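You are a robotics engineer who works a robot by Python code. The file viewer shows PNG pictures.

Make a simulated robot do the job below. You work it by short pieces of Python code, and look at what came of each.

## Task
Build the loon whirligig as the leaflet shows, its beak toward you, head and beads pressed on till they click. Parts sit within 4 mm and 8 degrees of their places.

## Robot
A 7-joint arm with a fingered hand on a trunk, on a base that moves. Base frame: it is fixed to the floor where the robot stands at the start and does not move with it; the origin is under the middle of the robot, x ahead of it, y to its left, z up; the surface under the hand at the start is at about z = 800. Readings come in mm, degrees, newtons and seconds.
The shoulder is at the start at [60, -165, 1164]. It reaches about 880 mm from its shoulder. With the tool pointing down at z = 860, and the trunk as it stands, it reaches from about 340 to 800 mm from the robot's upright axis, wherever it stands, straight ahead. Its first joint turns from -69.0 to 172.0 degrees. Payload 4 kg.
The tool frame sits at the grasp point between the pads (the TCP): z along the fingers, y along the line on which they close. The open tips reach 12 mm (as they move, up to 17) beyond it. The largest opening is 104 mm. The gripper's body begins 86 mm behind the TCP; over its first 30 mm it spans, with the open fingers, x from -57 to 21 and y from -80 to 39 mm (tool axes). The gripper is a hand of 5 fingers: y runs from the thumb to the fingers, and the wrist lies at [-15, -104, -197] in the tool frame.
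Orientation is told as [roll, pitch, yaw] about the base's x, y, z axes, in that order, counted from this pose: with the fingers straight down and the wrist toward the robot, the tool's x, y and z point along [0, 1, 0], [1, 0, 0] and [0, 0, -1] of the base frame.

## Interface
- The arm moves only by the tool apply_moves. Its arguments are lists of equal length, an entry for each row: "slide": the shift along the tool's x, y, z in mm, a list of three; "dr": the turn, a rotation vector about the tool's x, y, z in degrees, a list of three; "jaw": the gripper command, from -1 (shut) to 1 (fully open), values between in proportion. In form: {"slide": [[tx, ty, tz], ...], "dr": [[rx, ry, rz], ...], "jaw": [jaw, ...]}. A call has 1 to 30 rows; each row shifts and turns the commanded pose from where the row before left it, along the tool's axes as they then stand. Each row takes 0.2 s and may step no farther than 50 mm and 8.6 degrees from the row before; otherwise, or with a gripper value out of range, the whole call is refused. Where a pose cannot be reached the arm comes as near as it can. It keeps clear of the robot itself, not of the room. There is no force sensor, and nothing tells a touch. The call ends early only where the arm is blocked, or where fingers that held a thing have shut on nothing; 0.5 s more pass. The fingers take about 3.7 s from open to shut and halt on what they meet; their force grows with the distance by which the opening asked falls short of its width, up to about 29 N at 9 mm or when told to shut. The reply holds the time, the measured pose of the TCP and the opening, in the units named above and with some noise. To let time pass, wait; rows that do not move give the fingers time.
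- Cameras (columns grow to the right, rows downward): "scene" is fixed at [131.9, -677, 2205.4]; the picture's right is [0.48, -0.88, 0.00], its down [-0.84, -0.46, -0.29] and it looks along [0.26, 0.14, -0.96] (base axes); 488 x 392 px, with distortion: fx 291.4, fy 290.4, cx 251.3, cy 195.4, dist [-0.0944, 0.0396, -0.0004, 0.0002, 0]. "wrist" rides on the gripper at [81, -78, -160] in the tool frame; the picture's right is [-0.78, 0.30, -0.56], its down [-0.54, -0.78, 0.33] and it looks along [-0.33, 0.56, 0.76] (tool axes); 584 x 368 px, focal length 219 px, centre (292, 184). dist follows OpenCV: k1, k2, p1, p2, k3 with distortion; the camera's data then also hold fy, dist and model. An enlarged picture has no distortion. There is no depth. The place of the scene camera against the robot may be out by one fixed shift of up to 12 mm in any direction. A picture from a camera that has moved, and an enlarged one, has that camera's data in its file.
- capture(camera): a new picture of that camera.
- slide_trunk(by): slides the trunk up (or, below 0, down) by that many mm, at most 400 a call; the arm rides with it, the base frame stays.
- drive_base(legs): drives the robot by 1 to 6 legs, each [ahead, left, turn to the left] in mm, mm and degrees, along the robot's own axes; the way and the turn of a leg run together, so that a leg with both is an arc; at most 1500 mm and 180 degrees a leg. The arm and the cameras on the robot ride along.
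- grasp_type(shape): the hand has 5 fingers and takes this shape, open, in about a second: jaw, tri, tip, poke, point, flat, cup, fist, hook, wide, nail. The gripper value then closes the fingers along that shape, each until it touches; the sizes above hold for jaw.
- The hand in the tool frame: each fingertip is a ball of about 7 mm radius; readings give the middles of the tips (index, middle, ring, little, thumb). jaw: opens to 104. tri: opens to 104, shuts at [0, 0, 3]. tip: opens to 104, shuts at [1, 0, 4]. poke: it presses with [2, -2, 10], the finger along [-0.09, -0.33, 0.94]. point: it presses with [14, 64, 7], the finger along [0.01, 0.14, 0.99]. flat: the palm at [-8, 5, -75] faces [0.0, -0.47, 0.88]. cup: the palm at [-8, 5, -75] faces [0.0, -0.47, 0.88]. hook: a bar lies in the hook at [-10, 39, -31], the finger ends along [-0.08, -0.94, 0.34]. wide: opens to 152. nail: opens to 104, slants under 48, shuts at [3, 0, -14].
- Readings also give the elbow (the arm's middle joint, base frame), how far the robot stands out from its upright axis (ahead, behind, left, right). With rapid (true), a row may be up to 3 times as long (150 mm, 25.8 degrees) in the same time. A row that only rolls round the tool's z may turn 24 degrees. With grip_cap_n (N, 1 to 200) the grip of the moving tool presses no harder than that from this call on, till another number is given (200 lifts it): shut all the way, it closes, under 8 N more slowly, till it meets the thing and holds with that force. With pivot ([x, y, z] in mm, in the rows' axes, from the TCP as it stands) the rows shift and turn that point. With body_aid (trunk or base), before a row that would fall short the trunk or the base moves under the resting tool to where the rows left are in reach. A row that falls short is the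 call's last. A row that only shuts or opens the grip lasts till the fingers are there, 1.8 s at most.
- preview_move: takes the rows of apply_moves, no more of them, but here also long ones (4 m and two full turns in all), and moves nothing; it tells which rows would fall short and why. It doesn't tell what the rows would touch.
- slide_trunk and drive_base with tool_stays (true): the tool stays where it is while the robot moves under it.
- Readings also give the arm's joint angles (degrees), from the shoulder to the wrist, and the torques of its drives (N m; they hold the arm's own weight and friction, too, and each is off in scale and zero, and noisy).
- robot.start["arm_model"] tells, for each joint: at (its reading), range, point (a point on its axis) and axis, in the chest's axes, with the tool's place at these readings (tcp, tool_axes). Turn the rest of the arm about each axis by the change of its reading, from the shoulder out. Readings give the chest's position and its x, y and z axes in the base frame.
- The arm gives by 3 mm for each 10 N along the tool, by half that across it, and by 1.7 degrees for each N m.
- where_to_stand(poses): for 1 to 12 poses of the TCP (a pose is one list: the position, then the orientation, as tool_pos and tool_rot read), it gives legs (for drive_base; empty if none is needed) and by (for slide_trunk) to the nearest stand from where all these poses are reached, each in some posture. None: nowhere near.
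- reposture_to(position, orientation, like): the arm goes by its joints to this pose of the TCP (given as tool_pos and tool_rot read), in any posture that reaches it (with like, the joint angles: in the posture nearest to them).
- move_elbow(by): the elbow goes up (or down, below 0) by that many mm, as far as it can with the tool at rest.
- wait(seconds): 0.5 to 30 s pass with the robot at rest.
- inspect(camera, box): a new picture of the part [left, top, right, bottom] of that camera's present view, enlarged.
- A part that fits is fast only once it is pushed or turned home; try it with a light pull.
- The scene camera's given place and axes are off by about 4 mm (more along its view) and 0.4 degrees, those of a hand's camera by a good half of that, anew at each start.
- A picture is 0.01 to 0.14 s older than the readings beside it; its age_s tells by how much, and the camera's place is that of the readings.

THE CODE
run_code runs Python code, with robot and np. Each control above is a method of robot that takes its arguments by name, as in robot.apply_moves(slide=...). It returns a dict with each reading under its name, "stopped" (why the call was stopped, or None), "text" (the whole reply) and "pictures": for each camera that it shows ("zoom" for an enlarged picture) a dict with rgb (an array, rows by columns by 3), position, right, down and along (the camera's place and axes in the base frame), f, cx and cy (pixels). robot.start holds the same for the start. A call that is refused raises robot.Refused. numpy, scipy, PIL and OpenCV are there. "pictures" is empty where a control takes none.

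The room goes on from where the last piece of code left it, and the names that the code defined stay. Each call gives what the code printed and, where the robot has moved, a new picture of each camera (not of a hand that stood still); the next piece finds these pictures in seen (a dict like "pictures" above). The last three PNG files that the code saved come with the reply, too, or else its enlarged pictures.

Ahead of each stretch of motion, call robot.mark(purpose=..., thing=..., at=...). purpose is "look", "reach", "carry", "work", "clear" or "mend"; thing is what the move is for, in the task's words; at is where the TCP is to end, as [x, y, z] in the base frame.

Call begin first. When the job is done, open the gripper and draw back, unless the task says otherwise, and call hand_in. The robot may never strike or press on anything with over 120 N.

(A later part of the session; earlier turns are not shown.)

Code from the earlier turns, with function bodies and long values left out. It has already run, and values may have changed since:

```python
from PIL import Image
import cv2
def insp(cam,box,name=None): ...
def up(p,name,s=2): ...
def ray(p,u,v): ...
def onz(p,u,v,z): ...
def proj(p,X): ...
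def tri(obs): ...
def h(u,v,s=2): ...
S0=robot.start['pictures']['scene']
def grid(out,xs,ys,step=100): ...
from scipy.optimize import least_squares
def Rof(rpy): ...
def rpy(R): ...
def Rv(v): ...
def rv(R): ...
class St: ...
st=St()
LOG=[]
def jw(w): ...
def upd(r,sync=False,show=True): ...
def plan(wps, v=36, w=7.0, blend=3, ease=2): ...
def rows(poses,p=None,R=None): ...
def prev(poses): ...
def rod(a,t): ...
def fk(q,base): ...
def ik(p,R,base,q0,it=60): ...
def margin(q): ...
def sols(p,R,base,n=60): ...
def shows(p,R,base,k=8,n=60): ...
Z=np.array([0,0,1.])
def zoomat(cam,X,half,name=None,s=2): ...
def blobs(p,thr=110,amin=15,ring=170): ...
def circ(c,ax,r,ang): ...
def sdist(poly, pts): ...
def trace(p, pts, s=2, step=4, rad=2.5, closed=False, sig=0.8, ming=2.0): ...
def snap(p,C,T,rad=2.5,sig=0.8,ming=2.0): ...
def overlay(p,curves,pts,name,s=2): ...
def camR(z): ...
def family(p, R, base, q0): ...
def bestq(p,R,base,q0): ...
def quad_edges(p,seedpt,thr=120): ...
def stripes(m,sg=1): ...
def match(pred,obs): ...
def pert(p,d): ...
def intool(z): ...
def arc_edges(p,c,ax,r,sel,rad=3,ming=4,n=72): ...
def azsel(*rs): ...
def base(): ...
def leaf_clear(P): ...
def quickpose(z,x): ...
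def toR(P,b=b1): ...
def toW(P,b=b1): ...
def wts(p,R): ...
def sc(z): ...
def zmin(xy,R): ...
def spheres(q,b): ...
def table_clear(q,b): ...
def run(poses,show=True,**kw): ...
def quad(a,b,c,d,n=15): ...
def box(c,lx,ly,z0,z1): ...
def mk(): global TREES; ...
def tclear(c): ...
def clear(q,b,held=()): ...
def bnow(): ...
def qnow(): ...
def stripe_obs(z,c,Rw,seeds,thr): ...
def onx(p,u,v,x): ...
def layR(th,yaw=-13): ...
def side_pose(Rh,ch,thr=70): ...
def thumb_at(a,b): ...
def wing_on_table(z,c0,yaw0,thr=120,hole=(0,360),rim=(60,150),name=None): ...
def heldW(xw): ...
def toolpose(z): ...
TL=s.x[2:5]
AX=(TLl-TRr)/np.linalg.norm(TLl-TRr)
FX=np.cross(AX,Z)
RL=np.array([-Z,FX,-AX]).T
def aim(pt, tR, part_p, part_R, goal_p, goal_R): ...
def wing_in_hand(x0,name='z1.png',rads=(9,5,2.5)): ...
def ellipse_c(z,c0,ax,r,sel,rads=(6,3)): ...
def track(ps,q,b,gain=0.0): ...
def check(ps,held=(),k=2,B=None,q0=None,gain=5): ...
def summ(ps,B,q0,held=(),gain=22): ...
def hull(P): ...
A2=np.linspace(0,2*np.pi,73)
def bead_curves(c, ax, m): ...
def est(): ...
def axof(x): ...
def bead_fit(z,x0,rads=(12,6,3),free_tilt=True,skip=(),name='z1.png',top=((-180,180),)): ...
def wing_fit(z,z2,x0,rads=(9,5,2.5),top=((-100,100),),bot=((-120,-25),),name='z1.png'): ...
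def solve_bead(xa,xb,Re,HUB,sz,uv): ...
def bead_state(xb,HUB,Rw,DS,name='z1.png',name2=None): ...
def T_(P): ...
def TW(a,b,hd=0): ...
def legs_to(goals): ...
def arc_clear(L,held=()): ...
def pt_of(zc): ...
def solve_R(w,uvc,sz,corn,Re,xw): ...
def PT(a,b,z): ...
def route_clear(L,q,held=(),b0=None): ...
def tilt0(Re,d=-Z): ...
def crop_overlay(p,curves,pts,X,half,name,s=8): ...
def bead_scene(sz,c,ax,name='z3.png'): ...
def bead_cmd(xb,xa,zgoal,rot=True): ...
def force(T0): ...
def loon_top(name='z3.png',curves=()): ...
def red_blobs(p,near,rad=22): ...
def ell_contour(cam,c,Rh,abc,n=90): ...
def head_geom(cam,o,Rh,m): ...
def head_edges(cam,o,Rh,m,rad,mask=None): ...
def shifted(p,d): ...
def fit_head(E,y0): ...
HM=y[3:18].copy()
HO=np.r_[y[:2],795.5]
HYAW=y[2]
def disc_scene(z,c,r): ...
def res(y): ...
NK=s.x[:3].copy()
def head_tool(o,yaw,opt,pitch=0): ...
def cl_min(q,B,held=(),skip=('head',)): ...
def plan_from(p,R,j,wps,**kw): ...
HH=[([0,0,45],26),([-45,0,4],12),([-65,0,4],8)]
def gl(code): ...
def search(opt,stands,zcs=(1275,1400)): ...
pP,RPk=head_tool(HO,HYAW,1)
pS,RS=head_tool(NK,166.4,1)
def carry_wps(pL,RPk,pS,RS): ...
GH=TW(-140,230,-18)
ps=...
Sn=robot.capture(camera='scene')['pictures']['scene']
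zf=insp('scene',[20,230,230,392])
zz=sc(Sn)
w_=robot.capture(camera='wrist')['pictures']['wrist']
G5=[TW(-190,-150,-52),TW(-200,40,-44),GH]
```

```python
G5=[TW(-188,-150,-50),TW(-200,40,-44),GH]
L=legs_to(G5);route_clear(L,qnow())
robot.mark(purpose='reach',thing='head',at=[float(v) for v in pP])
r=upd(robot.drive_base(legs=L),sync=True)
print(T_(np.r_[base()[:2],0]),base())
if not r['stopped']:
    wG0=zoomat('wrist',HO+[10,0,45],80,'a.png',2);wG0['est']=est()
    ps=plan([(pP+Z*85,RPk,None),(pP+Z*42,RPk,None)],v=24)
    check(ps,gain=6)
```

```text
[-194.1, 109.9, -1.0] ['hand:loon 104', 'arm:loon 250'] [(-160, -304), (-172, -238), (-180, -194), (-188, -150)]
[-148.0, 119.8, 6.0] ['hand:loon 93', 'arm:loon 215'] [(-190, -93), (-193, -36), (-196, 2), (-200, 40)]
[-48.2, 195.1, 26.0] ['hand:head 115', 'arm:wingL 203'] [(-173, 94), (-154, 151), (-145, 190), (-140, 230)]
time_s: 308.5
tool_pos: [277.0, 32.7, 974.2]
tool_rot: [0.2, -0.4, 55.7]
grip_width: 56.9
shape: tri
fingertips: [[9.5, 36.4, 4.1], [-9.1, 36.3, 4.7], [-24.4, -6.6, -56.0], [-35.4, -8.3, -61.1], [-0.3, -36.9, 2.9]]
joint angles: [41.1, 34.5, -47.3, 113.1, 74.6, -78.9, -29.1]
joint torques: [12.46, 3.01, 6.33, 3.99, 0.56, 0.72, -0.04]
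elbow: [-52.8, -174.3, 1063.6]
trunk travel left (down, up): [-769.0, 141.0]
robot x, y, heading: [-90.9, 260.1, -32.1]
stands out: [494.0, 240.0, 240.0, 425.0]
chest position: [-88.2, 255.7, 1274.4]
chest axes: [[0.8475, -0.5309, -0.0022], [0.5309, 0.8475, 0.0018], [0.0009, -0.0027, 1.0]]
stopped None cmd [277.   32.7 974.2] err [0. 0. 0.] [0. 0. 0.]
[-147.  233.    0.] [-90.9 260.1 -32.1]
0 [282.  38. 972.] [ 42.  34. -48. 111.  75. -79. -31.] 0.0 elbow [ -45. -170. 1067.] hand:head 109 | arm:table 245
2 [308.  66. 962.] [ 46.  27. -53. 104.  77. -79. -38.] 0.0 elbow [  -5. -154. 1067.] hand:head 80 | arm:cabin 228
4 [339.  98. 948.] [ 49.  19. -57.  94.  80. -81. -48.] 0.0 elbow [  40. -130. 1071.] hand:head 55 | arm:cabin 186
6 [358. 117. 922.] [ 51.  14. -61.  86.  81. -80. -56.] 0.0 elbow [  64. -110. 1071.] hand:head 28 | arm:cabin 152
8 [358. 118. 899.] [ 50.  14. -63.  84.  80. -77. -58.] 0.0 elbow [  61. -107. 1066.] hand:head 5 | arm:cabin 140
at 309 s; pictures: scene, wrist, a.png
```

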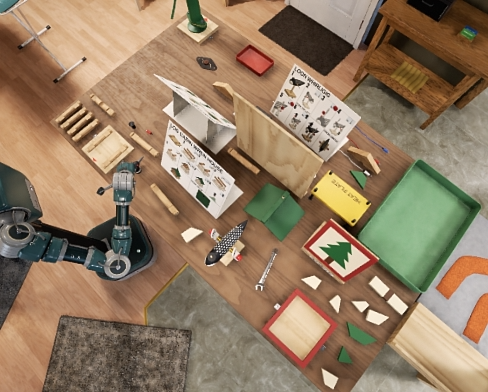

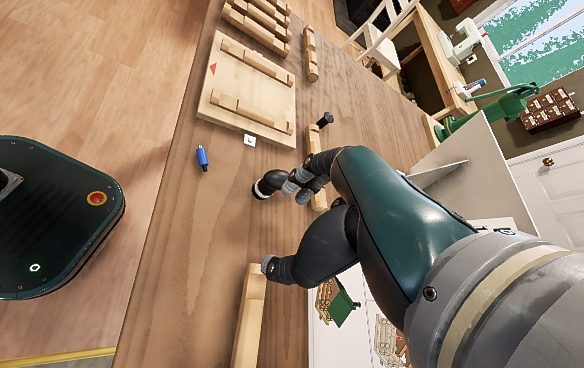

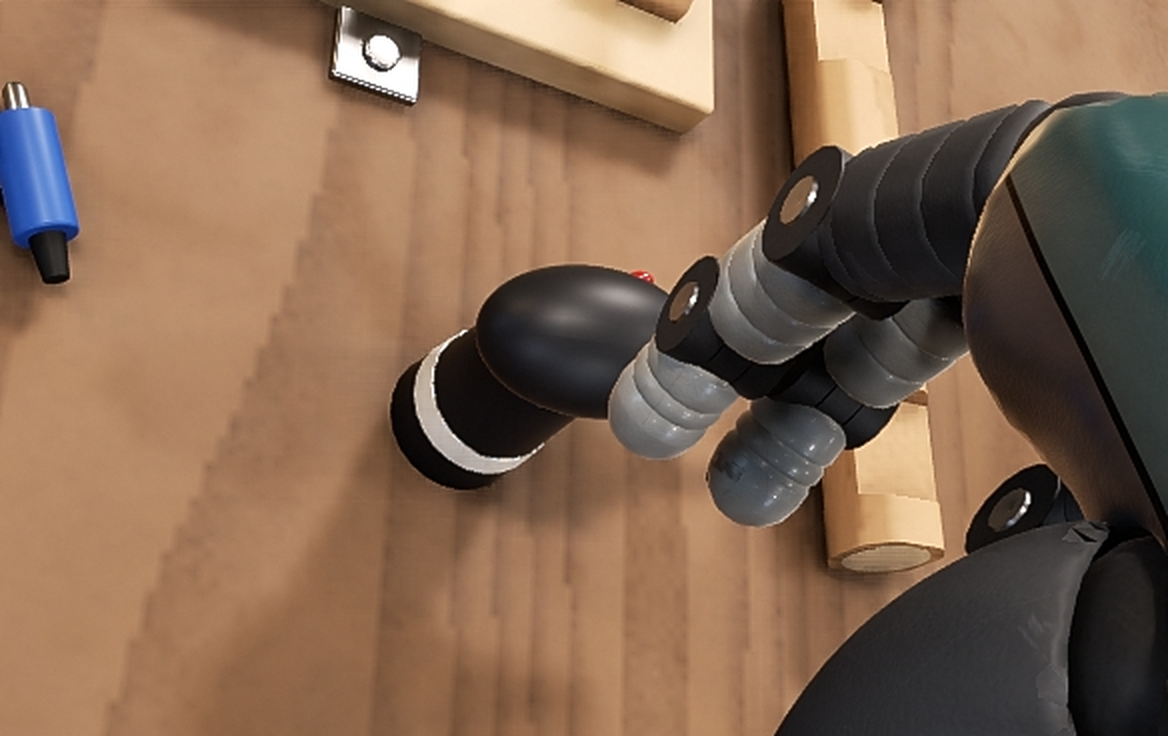

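```python
ps=plan([(pP+Z*80,RPk,None),(pP+Z*34,RPk,None)],v=24)
run(ps)
wG1=zoomat('wrist',HO+[12,0,45],55,'a.png',2);wG1['est']=est()
pe,Re=wG1['est'];cam=intool(wG1)
g=head_geom(cam,Re.T@(HO-pe),Re.T@Rv([0,0,HYAW]),HM)
overlay(cam,[g[k] for k in ('ell','b','r1','r2')],[proj(cam,np.array([g['L'],g['R'],g['tip']]))],'a.png',2)
```

```text
time_s: 311.3
tool_pos: [358.2, 116.8, 891.9]
tool_rot: [-0.1, -0.2, 81.2]
grip_width: 56.9
shape: tri
fingertips: [[9.5, 36.4, 4.1], [-9.1, 36.3, 4.7], [-24.4, -6.6, -56.0], [-35.4, -8.3, -61.1], [-0.3, -36.9, 2.9]]
joint angles: [46.6, 12.8, -59.0, 83.3, 76.8, -79.5, -58.8]
joint torques: [14.86, -1.31, 5.66, 5.05, 0.8, 0.47, -0.03]
elbow: [54.0, -96.2, 1049.4]
joints allow a turn about the tool's z of: [150.0, -130.0]
trunk travel left (down, up): [-769.0, 141.0]
robot x, y, heading: [-90.8, 260.4, -32.1]
stands out: [568.0, 240.0, 240.0, 301.0]
chest position: [-86.6, 255.3, 1275.3]
chest axes: [[0.8475, -0.5308, -0.0026], [0.5308, 0.8475, 0.0012], [0.0016, -0.0024, 1.0]]
stopped None cmd [358.01 117.66 890.78] err [ 0.19 -0.86  1.12] [ 0.18 -0.13 -0.11]
at 311 s; pictures: scene, wrist, a.png
```

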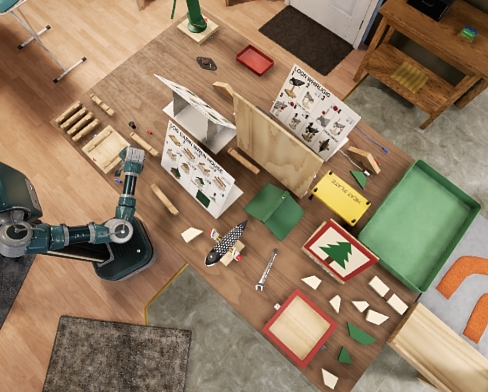

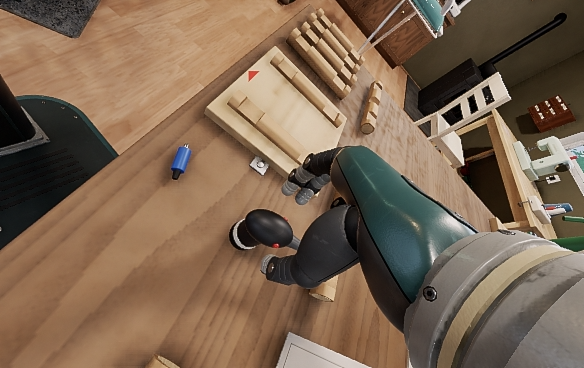

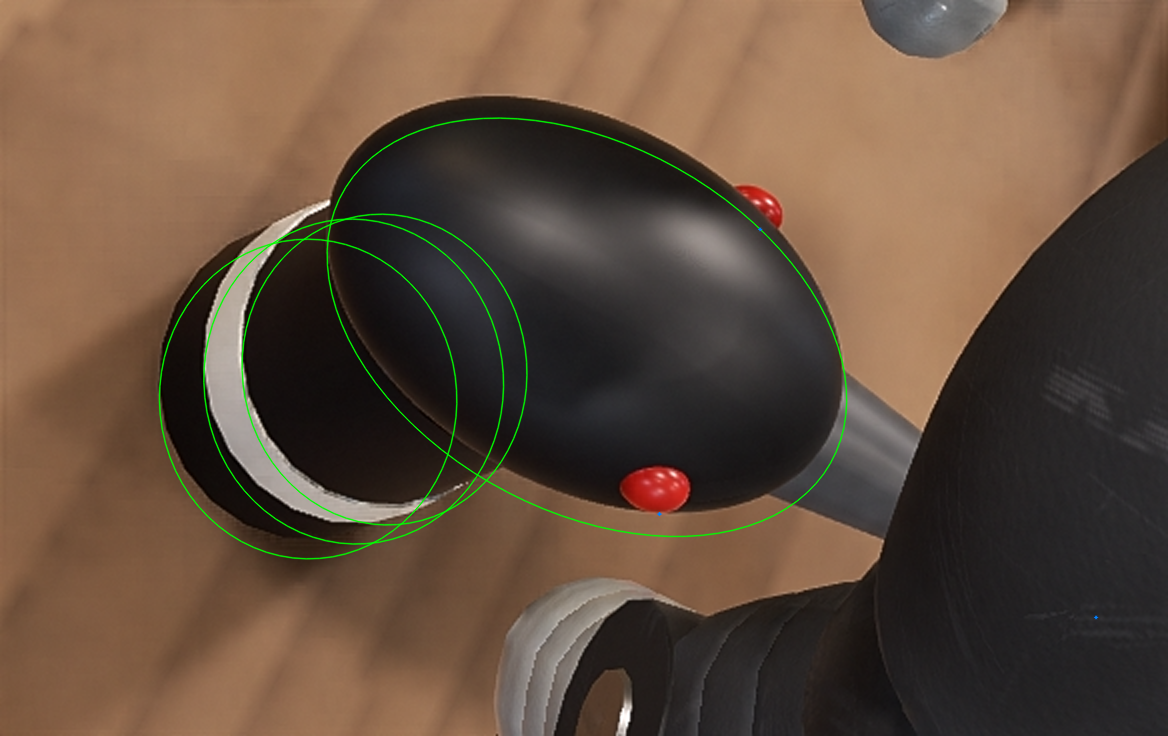

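```python
RH0=np.array([[-1.,0,0],[0,1,0],[0,0,-1]])   # head axes in the tool frame, as gripped
def hR(x): return Rv(x[3:6])@RH0
def head_fit(z,x0,rads=(8,4,2),mask=None,wt=(.02,.02,.02),name='z1.png',eye=True,zpri=None,ret=False):
    cam=intool(z);x=np.array(x0,float);x00=x.copy()
    ey=red_blobs(cam,[proj(cam,head_geom(cam,x[:3],hR(x),HM)['R'])],40)[0] if eye else None
    if ey is not None:
        P=head_geom(cam,x[:3],hR(x),HM)['R'];o_,d_=ray(cam,*ey[:2]);x[:3]+=o_+d_*np.linalg.norm(P-o_)-P
    for rad in rads:
        E_=head_edges(cam,x[:3],hR(x),HM,rad,mask)
        def res(y):
            g=head_geom(cam,y[:3],hR(y),HM)
            return np.concatenate([sdist(proj(cam,g[k]),e) for k,e in E_.items() if len(e)]+[(y[3:]-x00[3:])*np.array(wt)]+([(proj(cam,g['R'])-ey[:2])*1.0] if ey is not None else [])+([[(y[2]-zpri[0])*zpri[1]]] if zpri else []))
        s=least_squares(res,x,loss='cauchy' if rad<7 else 'soft_l1',f_scale=.6);x=s.x
    print('head',x,'sd',.4*np.sqrt(np.diag(np.linalg.inv(s.jac.T@s.jac))),'med',np.median(np.abs(s.fun)).round(2),{k:len(e) for k,e in E_.items()},'centre',x[:3]+hR(x)@[HM[0],0,HM[1]])
    g=head_geom(cam,x[:3],hR(x),HM)
    if name: overlay(cam,[g[k] for k in ('ell','b','r1','r2')],[e for e in E_.values() if len(e)]+[proj(cam,np.array([g['L'],g['R'],g['tip']]))],name,2)
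    return (x,E_,ey) if ret else x
x0=np.r_[Re.T@(HO-pe),rv(Re.T@Rv([0,0,HYAW])@RH0.T)];print(x0)
xh=head_fit(wG1,x0)
xh,E1,ey1=head_fit(wG1,x0,wt=(20,20,.02),ret=True)
print('foot',pe+Re@xh[:3],'yaw',rv(Re@hR(xh)))
```

```text
[ 3.75  1.41 96.64  0.23  0.1  -0.15]
head [ 4.53  3.48 97.29  0.27  0.02 -0.14] sd [0.04 0.03 0.11 0.03 0.03 0.09] med 0.14 {'ell': 61, 'b': 29, 'r1': 29, 'r2': 29} centre [-0.53  3.77 39.51]
head [ 4.56  3.49 97.25  0.24  0.05 -0.16] sd [0.03 0.03 0.1  0.02 0.03 0.09] med 0.15 {'ell': 61, 'b': 29, 'r1': 29, 'r2': 29} centre [-0.53  3.75 39.48]
foot [354.59 121.9  794.89] yaw [-0.02 -0.04 -8.68]
at 311 s; pictures: z1.png
```

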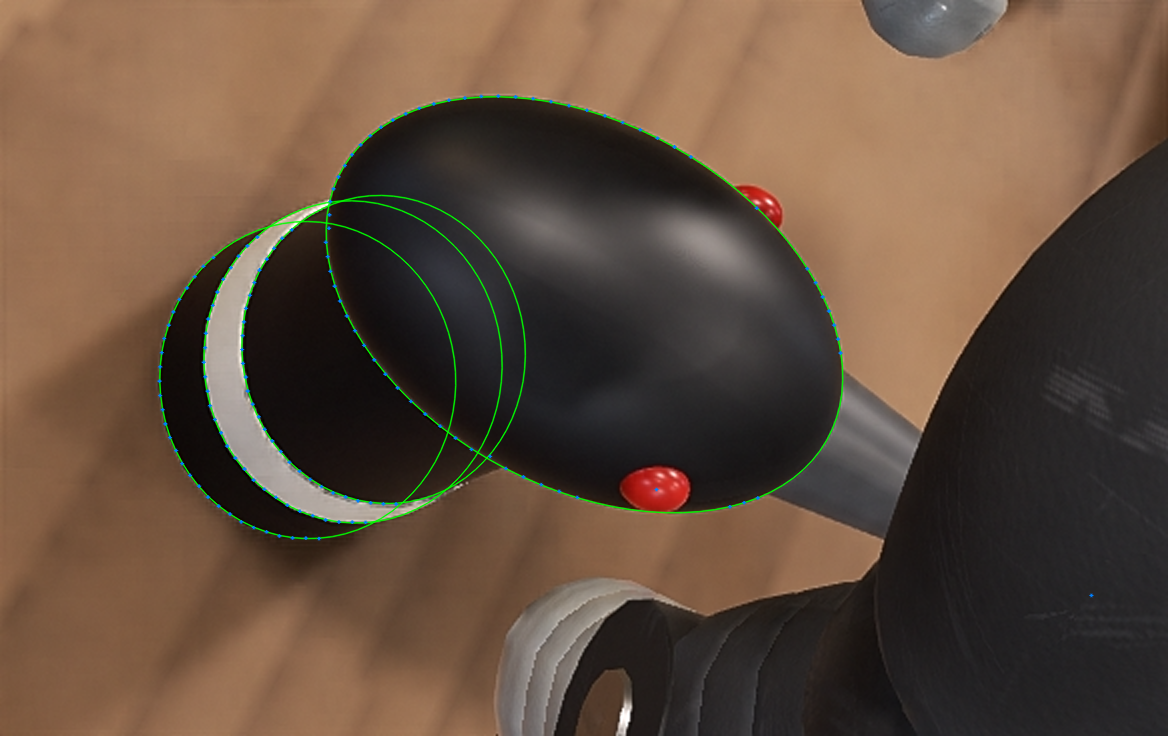

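```python
cen=xh[:3]+hR(xh)@[HM[0],0,HM[1]];HO2=pe+Re@xh[:3]
tg=st.p+Re@(cen-[-1.8,1.7,3.5])
robot.mark(purpose='reach',thing='head',at=[float(v) for v in tg])
run(plan([(tg,None,jw(50))],v=14),show=False);print(st.mp-st.p,st.r['fingertips'])
pe,Re=est()
def head_zoom(): return zoomat('wrist',st.mp+st.mR@[-2,2,18],62)
z=head_zoom()
xh=head_fit(z,np.r_[Re.T@(HO2-pe),xh[3:]]);print(pe+Re@xh[:3])
```

```text
[-0.15 -0.1   0.99] [[9.6, 32.0, 4.3], [-8.4, 30.9, 4.0], [-25.3, -7.1, -55.3], [-35.2, -8.6, -61.7], [-0.3, -31.7, 3.4]]
head [ 3.18  0.17 61.55  0.32  0.02 -0.04] sd [0.05 0.05 0.16 0.05 0.03 0.14] med 0.15 {'ell': 53, 'b': 30, 'r1': 30, 'r2': 26} centre [-1.87  0.49  3.77]
[354.85 122.47 794.75]
at 313 s; pictures: scene, wrist, z1.png
```

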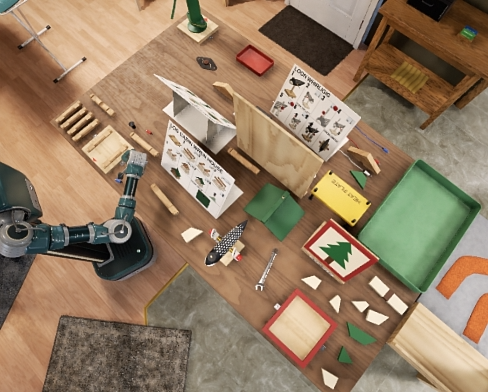

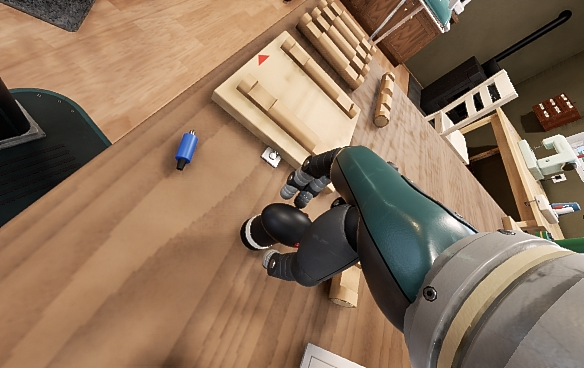

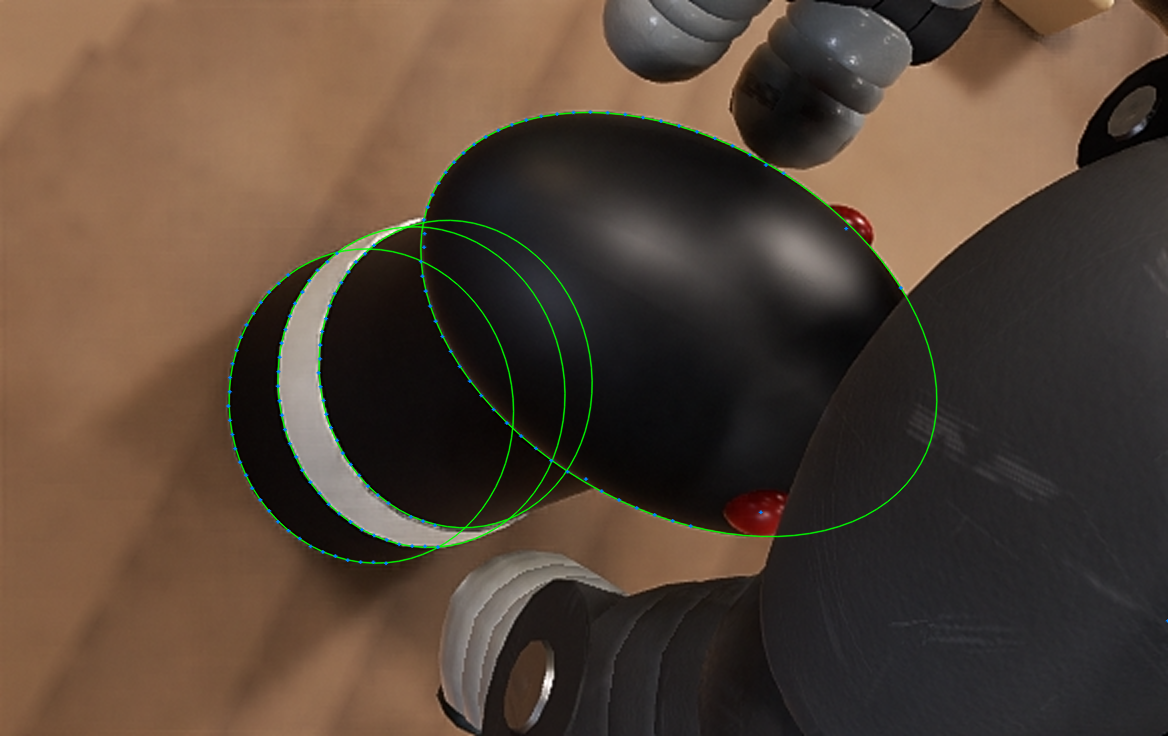

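```python
tg=st.p+Re@np.array([0,-1.2,.8])
run([(tg,st.R,jw(42)),(tg,st.R,jw(34)),(tg,st.R,jw(24.5))],grip_cap_n=10)
pe,Re=est();z=head_zoom();up(z,'a.png',2)
xh=head_fit(z,np.r_[Re.T@(HO2-pe),xh[3:]],eye=False,rads=(10,5,2.5));print(pe+Re@xh[:3])
```

```text
time_s: 314.6
tool_pos: [357.9, 119.5, 854.0]
tool_rot: [-0.1, -0.2, 81.2]
grip_width: 29.2
shape: tri
fingertips: [[9.1, 21.0, 4.4], [-8.0, 18.9, 2.5], [-24.9, -7.6, -60.2], [-36.7, -8.3, -65.4], [-0.2, -22.1, 3.5]]
joint angles: [44.2, 11.9, -60.2, 79.5, 75.3, -76.5, -62.6]
joint torques: [14.73, -2.35, 5.32, 5.12, 0.78, 0.41, 0.01]
elbow: [50.5, -86.8, 1038.7]
joints allow a turn about the tool's z of: [140.0, -120.0]
trunk travel left (down, up): [-769.0, 141.0]
robot x, y, heading: [-90.8, 260.4, -32.1]
stands out: [567.0, 240.0, 240.0, 297.0]
chest position: [-86.7, 255.4, 1275.3]
chest axes: [[0.8475, -0.5308, -0.0026], [0.5308, 0.8475, 0.0012], [0.0016, -0.0024, 1.0]]
stopped None cmd [356.97 118.82 854.01] err [ 0.93  0.68 -0.01] [ 0.18 -0.13 -0.11]
head [ 3.22  2.2  59.23 -1.1  -0.46  0.33] sd [0.08 0.07 0.27 0.07 0.03 0.21] med 0.16 {'ell': 45, 'b': 30, 'r1': 30, 'r2': 29} centre [-1.34  1.07  1.42]
[355.65 123.1  796.05]
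at 315 s; pictures: scene, wrist, a.png, z1.png
```

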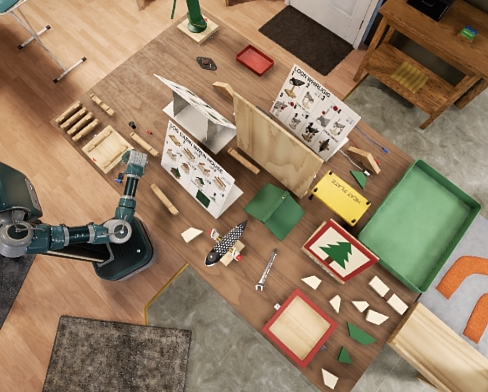

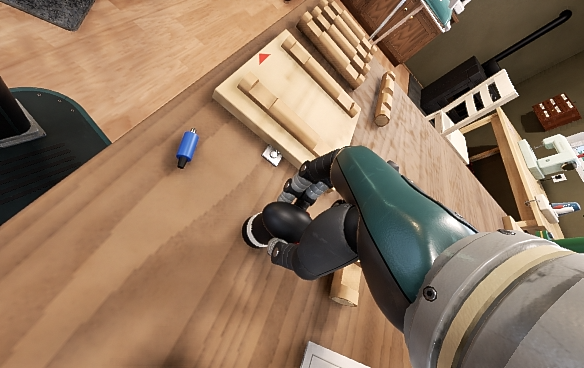

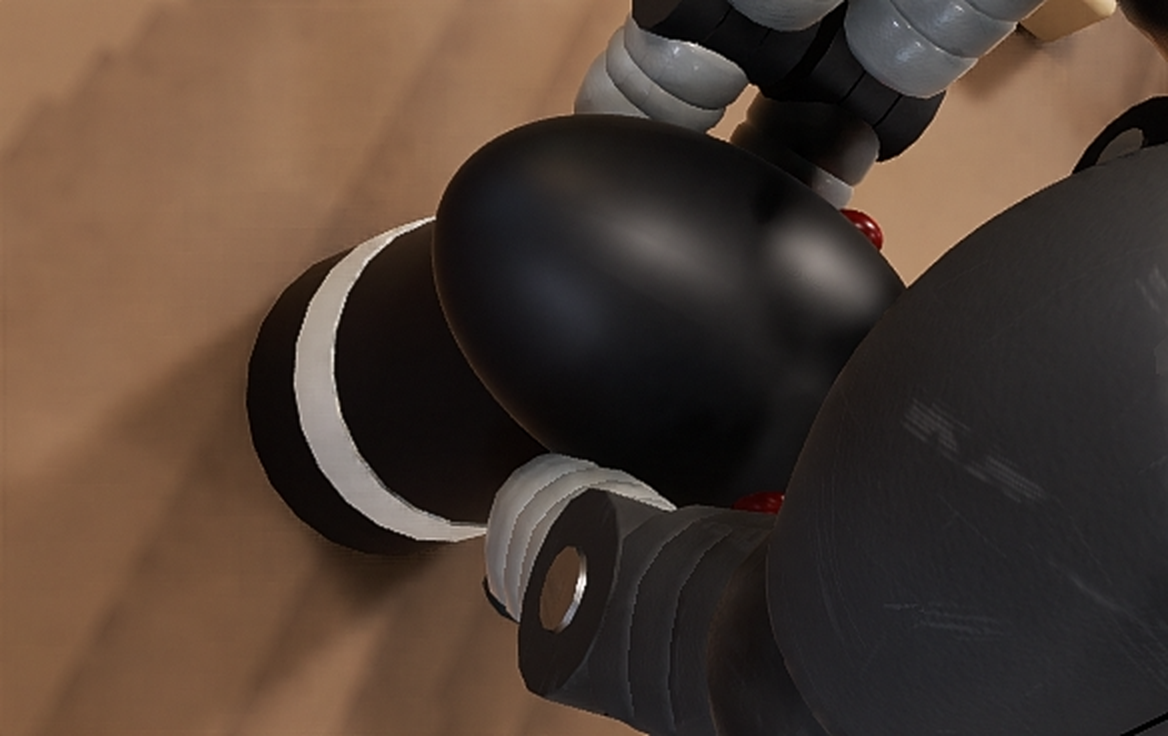

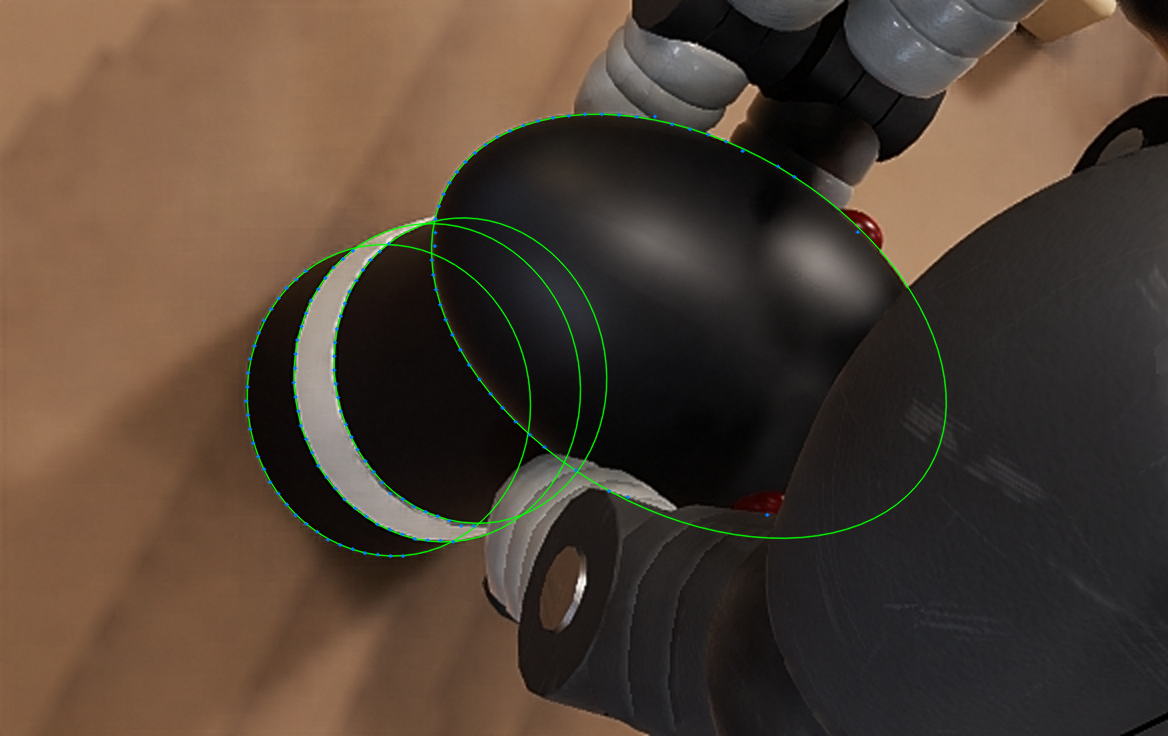

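```python
robot.mark(purpose='carry',thing='head',at=[float(v) for v in pS])
r=upd(robot.slide_trunk(by=125),sync=True)
pe,Re=est();z=head_zoom()
xh=head_fit(z,xh,eye=False,rads=(8,4,2.5));print(pe+Re@xh[:3])
RHG=Rv([0,0,166.4])
RS=RHG@hR(xh).T;pS=NK-RS@xh[:3];print(pS,rpy(RS))
ps=plan(carry_wps(st.p,RPk,pS,RS),v=36,w=7.6,ease=2)
check(ps,HH,gain=6)
print(len(ps));prev(ps[:30])
```

```text
time_s: 316.6
tool_pos: [356.5, 118.9, 978.2]
tool_rot: [0.0, -0.2, 81.2]
grip_width: 28.1
shape: tri
fingertips: [[9.1, 21.0, 4.4], [-8.0, 18.9, 2.5], [-24.9, -5.0, -64.8], [-37.0, -6.1, -70.0], [-0.5, -21.6, 3.7]]
joint angles: [44.3, 12.1, -60.4, 79.6, 75.5, -76.4, -62.6]
joint torques: [15.14, -2.11, 5.69, 5.45, 0.81, 0.32, 0.06]
elbow: [49.6, -86.4, 1161.8]
trunk travel left (down, up): [-894.0, 16.0]
robot x, y, heading: [-90.8, 260.4, -32.1]
stands out: [567.0, 240.0, 240.0, 298.0]
chest position: [-86.9, 255.5, 1397.8]
chest axes: [[0.8475, -0.5308, -0.0028], [0.5308, 0.8475, 0.0012], [0.0017, -0.0025, 1.0]]
stopped None cmd [356.5 118.9 978.2] err [0. 0. 0.] [0. 0. 0.]
head [ 1.52  2.1  59.67 -1.06 -2.26  0.12] sd [0.1  0.09 0.31 0.09 0.03 0.29] med 0.2 {'ell': 44, 'b': 30, 'r1': 30, 'r2': 28} centre [-1.23  1.01  1.74]
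[356.14 121.55 918.49]
[ 153.49 -480.64 1065.38] [   2.26    1.06 -103.46]
0 [354. 112. 982.] [ 44.  14. -60.  81.  76. -76. -61.] 0.0 elbow [  45.  -95. 1165.] hand:head 88 | arm:cabin 187 | held:head 35
2 [342.  78. 999.] [ 42.  21. -57.  90.  73. -72. -48.] 0.0 elbow [  10. -123. 1166.] hand:head 108 | arm:cabin 219 | held:head 56
4 [ 328.   36. 1019.] [ 40.  29. -54.  99.  69. -69. -34.] 0.0 elbow [ -29. -149. 1172.] hand:head 141 | arm:cabin 256 | held:head 95
6 [ 314.   -5. 1039.] [ 38.  35. -50. 106.  63. -67. -19.] 0.0 elbow [ -64. -168. 1181.] hand:cabin 174 | arm:cabin 291 | held:head 138
8 [ 299.  -47. 1059.] [ 36.  41. -46. 111.  58. -67.  -4.] 0.0 elbow [ -95. -182. 1191.] hand:cabin 190 | arm:wingL 305 | held:log 163
10 [ 284.  -90. 1078.] [ 34.  46. -42. 115.  52. -68.  10.] 0.0 elbow [-122. -192. 1203.] hand:cabin 200 | arm:wingL 310 | held:log 181
12 [ 266. -135. 1094.] [ 32.  50. -38. 118.  47. -71.  23.] 0.0 elbow [-145. -199. 1216.] hand:cabin 212 | arm:wingL 312 | held:log 197
14 [ 249. -180. 1110.] [ 31.  54. -34. 118.  43. -75.  34.] 0.0 elbow [-161. -205. 1229.] hand:wingL 209 | arm:wingL 315 | held:wingL 189
16 [ 231. -225. 1126.] [ 32.  56. -32. 117.  40. -80.  45.] 0.0 elbow [-169. -210. 1240.] hand:wingL 178 | arm:wingL 314 | held:wingL 161
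18 [ 214. -270. 1141.] [ 33.  58. -30. 115.  38. -86.  54.] 0.0 elbow [-171. -215. 1250.] hand:wingL 151 | arm:wingL 309 | held:wingL 140
20 [ 197. -322. 1147.] [ 36.  58. -29. 109.  35. -91.  61.] 0.0 elbow [-167. -219. 1256.] hand:wingL 119 | arm:wingL 292 | held:wingL 94
22 [ 180. -380. 1145.] [ 39.  57. -30.  99.  31. -94.  67.] 0.0 elbow [-155. -221. 1258.] hand:wingL 86 | arm:wingL 264 | held:wingL 52
24 [ 165. -437. 1136.] [ 43.  54. -30.  86.  27. -94.  71.] 0.0 elbow [-135. -223. 1259.] hand:wingL 73 | arm:wingL 232 | held:wingL 39
26 [ 155. -475. 1107.] [ 44.  52. -31.  76.  24. -90.  74.] 0.0 elbow [-122. -221. 1254.] hand:wingL 66 | arm:wingL 195 | held:loon 17
27 [ 153. -481. 1097.] [ 44.  51. -31.  74.  24. -89.  75.] 0.0 elbow [-121. -220. 1252.] hand:loon 59 | arm:wingL 185 | held:loon 6
28
28 every row is in reach
fingertips at the last pose, as now bent (base frame): [[160.0, -503.0, 1097.0], [144.0, -497.0, 1098.0], [130.0, -470.0, 1165.0], [119.0, -466.0, 1170.0], [161.0, -459.0, 1099.0]]
at 317 s; pictures: scene, wrist, z1.png
```

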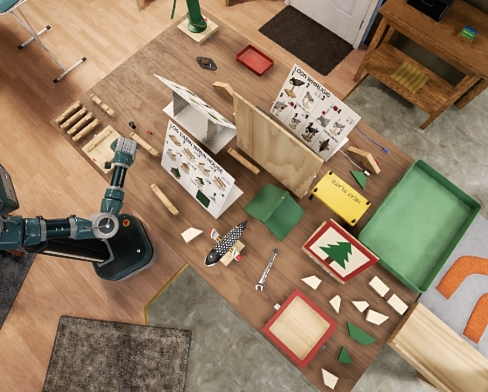

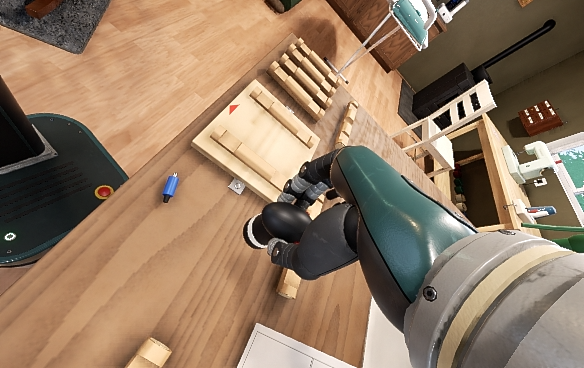

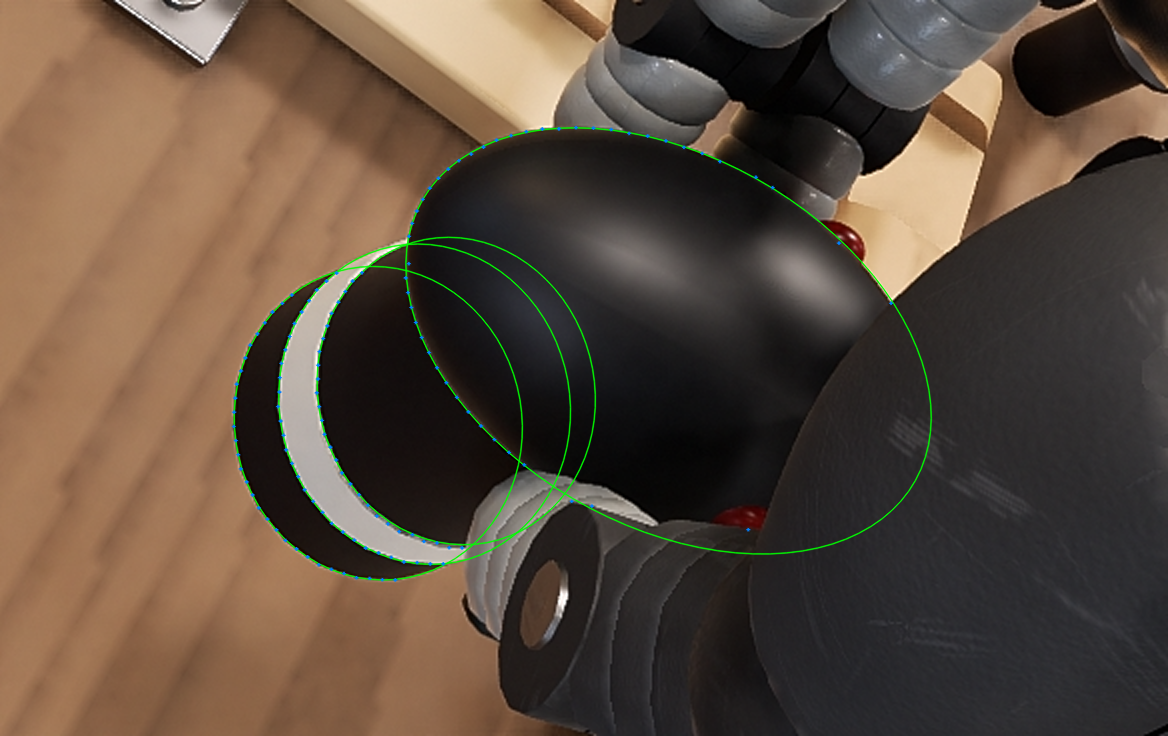

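```python
y0_=rpy(RPk)[2];y1_=rpy(RS)[2];fy_=lambda a:Rof([0,0,y0_+(y1_-y0_)*a])
ps=plan([(PT(298,0,1065),fy_(.36),None),(PT(250,-240,1135),fy_(.76),None),(pS+Z*68+AX*25-FX*15,RS@Rv([0,0,-3]),None),(pS+Z*32,RS,None)],v=34,w=7.4,ease=3)
summ(ps,bnow(),qnow(),HH,gain=6)
assert len(ps)<=30
robot.mark(purpose='carry',thing='head',at=[float(v) for v in pS])
run(ps)
pe,Re=est();z=head_zoom()
xh=head_fit(z,xh,eye=False,rads=(8,4,2.5));print(pe+Re@xh[:3]-NK,rv(RHG.T@Re@hR(xh)))
zn=zoomat('wrist',NK+Z*15,42,'z2.png',2)
sz=zoomat('scene',NK+[-25,0,40],41,'z3.png',2)
```

```text
29 rows; margin 22 err 0.0 ['hand:loon 66', 'arm:wingL 193', 'held:loon 13'] end [ 43.  51. -30.  74.  24. -89.  75.]
time_s: 323.6
tool_pos: [152.9, -479.6, 1100.8]
tool_rot: [2.3, 0.8, -103.5]
grip_width: 27.7
shape: tri
fingertips: [[8.3, 21.4, 4.6], [-9.1, 19.9, 4.7], [-24.3, -5.1, -66.0], [-37.0, -5.8, -70.7], [-1.1, -21.3, 2.6]]
joint angles: [39.8, 45.8, -19.4, 75.8, 15.3, -92.2, 69.6]
joint torques: [14.84, 8.93, 5.05, 4.67, -0.7, 0.37, -0.03]
elbow: [-110.7, -206.4, 1226.0]
joints allow a turn about the tool's z of: [70.0, -130.0]
trunk travel left (down, up): [-894.0, 16.0]
robot x, y, heading: [-90.8, 260.4, -32.1]
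stands out: [631.0, 240.0, 240.0, 558.0]
chest position: [-88.2, 253.1, 1399.5]
chest axes: [[0.8475, -0.5308, -0.0026], [0.5308, 0.8475, 0.0037], [0.0002, -0.0045, 1.0]]
stopped None cmd [ 153.49 -480.64 1097.38] err [-0.59  1.04  3.42] [-0.26  0.02 -0.04]
head [ 1.41  2.03 60.02 -0.54 -1.6  -0.41] sd [0.09 0.07 0.28 0.09 0.04 0.23] med 0.16 {'ell': 46, 'b': 21, 'r1': 30, 'r2': 29} centre [-2.    1.51  2.12]
[-0.27 -0.4  35.25] [-0.28  0.72  0.46]
at 324 s; pictures: scene, wrist, z1.png, z2.png, z3.png
```

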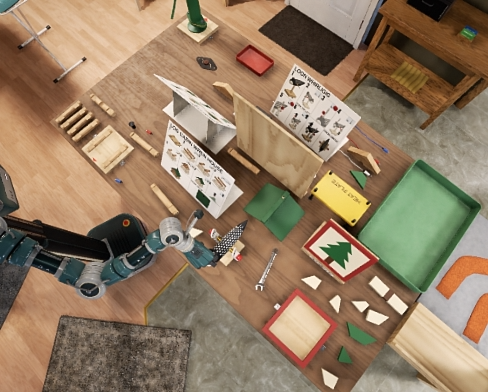

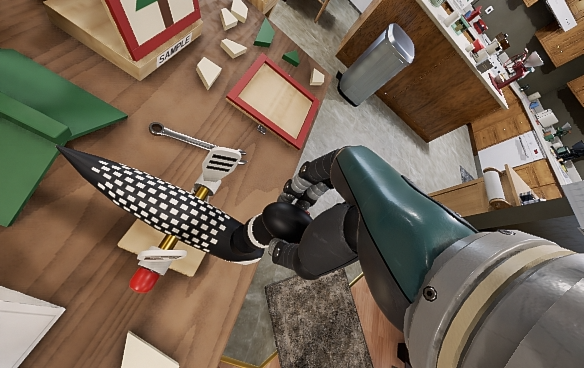

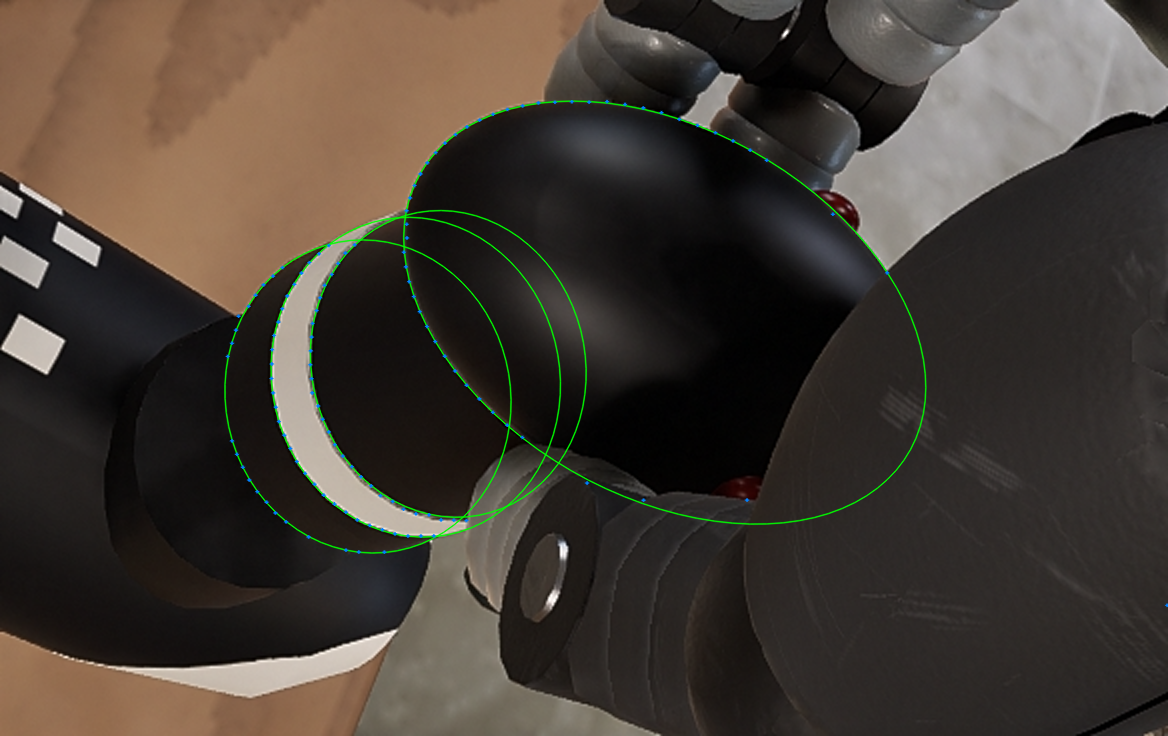

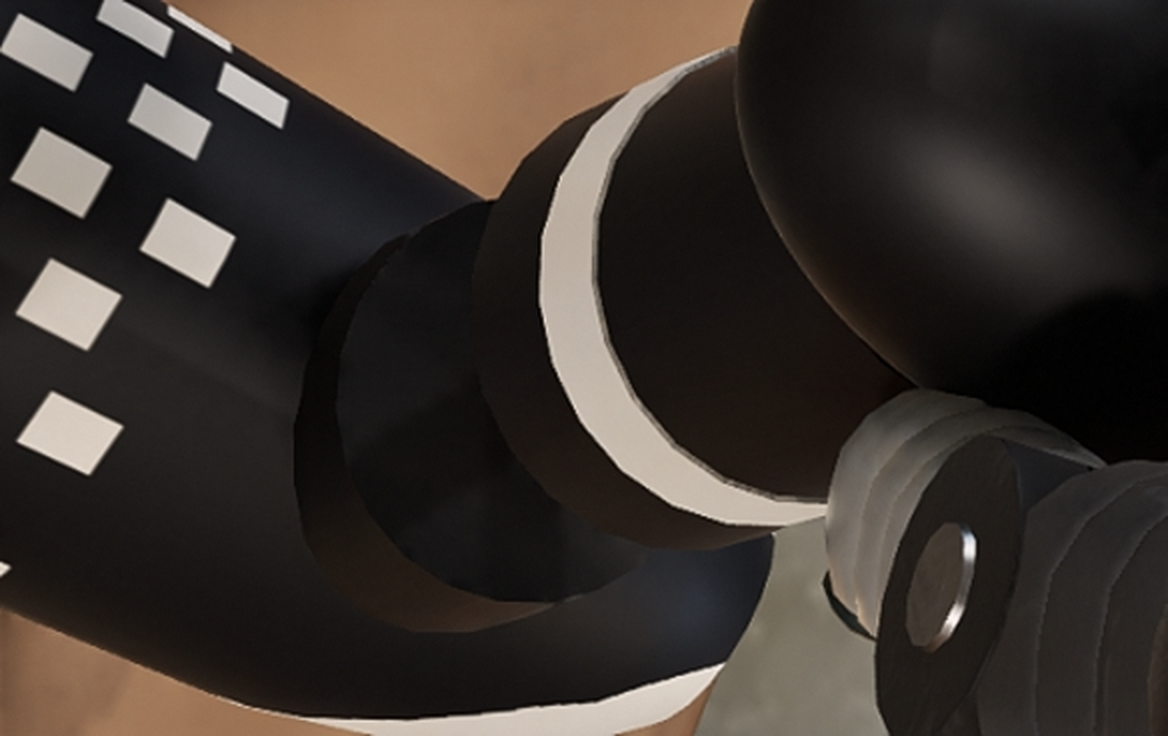

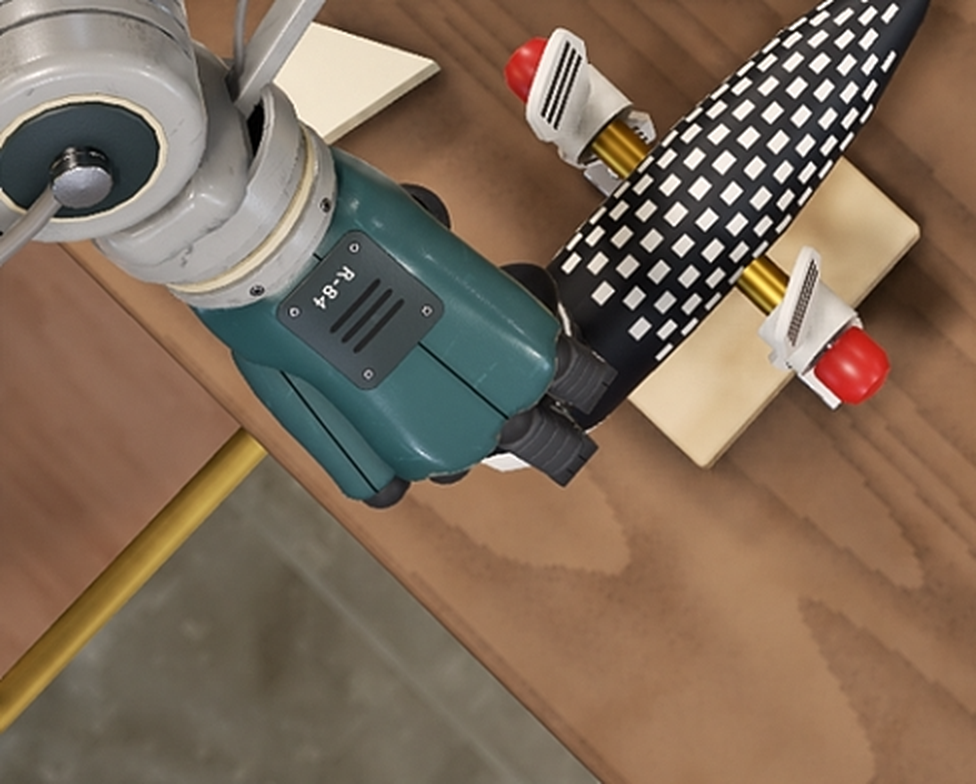

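```python
def bright(z,n=1):
    q=dict(z);q['rgb']=np.clip(255*(z['rgb']/90.)**.7,0,255).astype(np.uint8);return q
def neck_fit(z,c0,ax,xh,zfix=None,name='z2.png',rads=(10,4,2)):
    cam=intool(bright(z));c=np.array(c0,float)
    g=head_geom(cam,xh[:3],hR(xh),HM);poly=hull(proj(cam,np.vstack([g['b'],g['r1']]))).astype(np.float32)
    for rad in rads:
        P=circ(c,ax,17.95,np.linspace(0,2*np.pi,120,endpoint=False));C=proj(cam,P);T=np.roll(C,-1,0)-np.roll(C,1,0)
        dd=np.array([-cv2.pointPolygonTest(poly,(float(q[0]),float(q[1])),True) for q in C]);k=dd>rad+2.5
        e=snap(cam,C[k],T[k],rad,1.0,3)
        def res(y): return np.r_[sdist(proj(cam,circ(y,ax,17.95,A2)),e),[] if zfix is None else [(y@ax-zfix)*30]]
        s=least_squares(res,c,loss='cauchy',f_scale=.7);c=s.x
    print('neck',c,'sd',.5*np.sqrt(np.diag(np.linalg.inv(s.jac.T@s.jac))),np.median(abs(s.fun)).round(2),len(e))
    if name: overlay(cam,[circ(c,ax,17.95,A2),g['b']],[e],name,2)
    return c
upt=Re.T@Z;cam=intool(zn)
rp=np.array([h(*q) for q in ((470,204),(410,237),(360,305),(337,400),(352,485),(400,553),(470,595),(540,602),(610,582))])
s=least_squares(lambda y:np.r_[sdist(proj(cam,circ(y,upt,17.95,A2)),rp),(y@upt-(NK-pe)[2])],Re.T@(NK-pe))
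cn=neck_fit(zn,s.x,upt,xh,rads=(3,2));print('neck, free depth',pe+Re@cn-NK)
BLm=TL-AX*10.3
zl=zoomat('wrist',BLm+AX*8,42)
Rb_=RL
a_=Re.T@(-AX);c_=np.cross([0,0,1],a_);t_=np.degrees(c_/np.linalg.norm(c_)*np.arccos(a_[2]))[:2]
xl=bead_fit(zl,np.r_[Re.T@(BLm-NK)+cn,t_],rads=(15,6,3),free_tilt=False,name='z1.png',top=((0,0.1),))
print('left bead mouth',pe+Re@xl[:3]-BLm)
```

```text
neck [ -3.31   3.99 102.44] sd [0.1  0.09 0.37] 0.26 68
neck, free depth [-3.51 -1.01 -7.35]
bead [ 70.72 -66.12 134.6  -90.83  -0.1 ] sd [0.03 0.02 0.35 0.01 0.01] med 0.22 49
left bead mouth [-3.56 -0.97  9.25]
at 324 s; pictures: z2.png, z1.png
```

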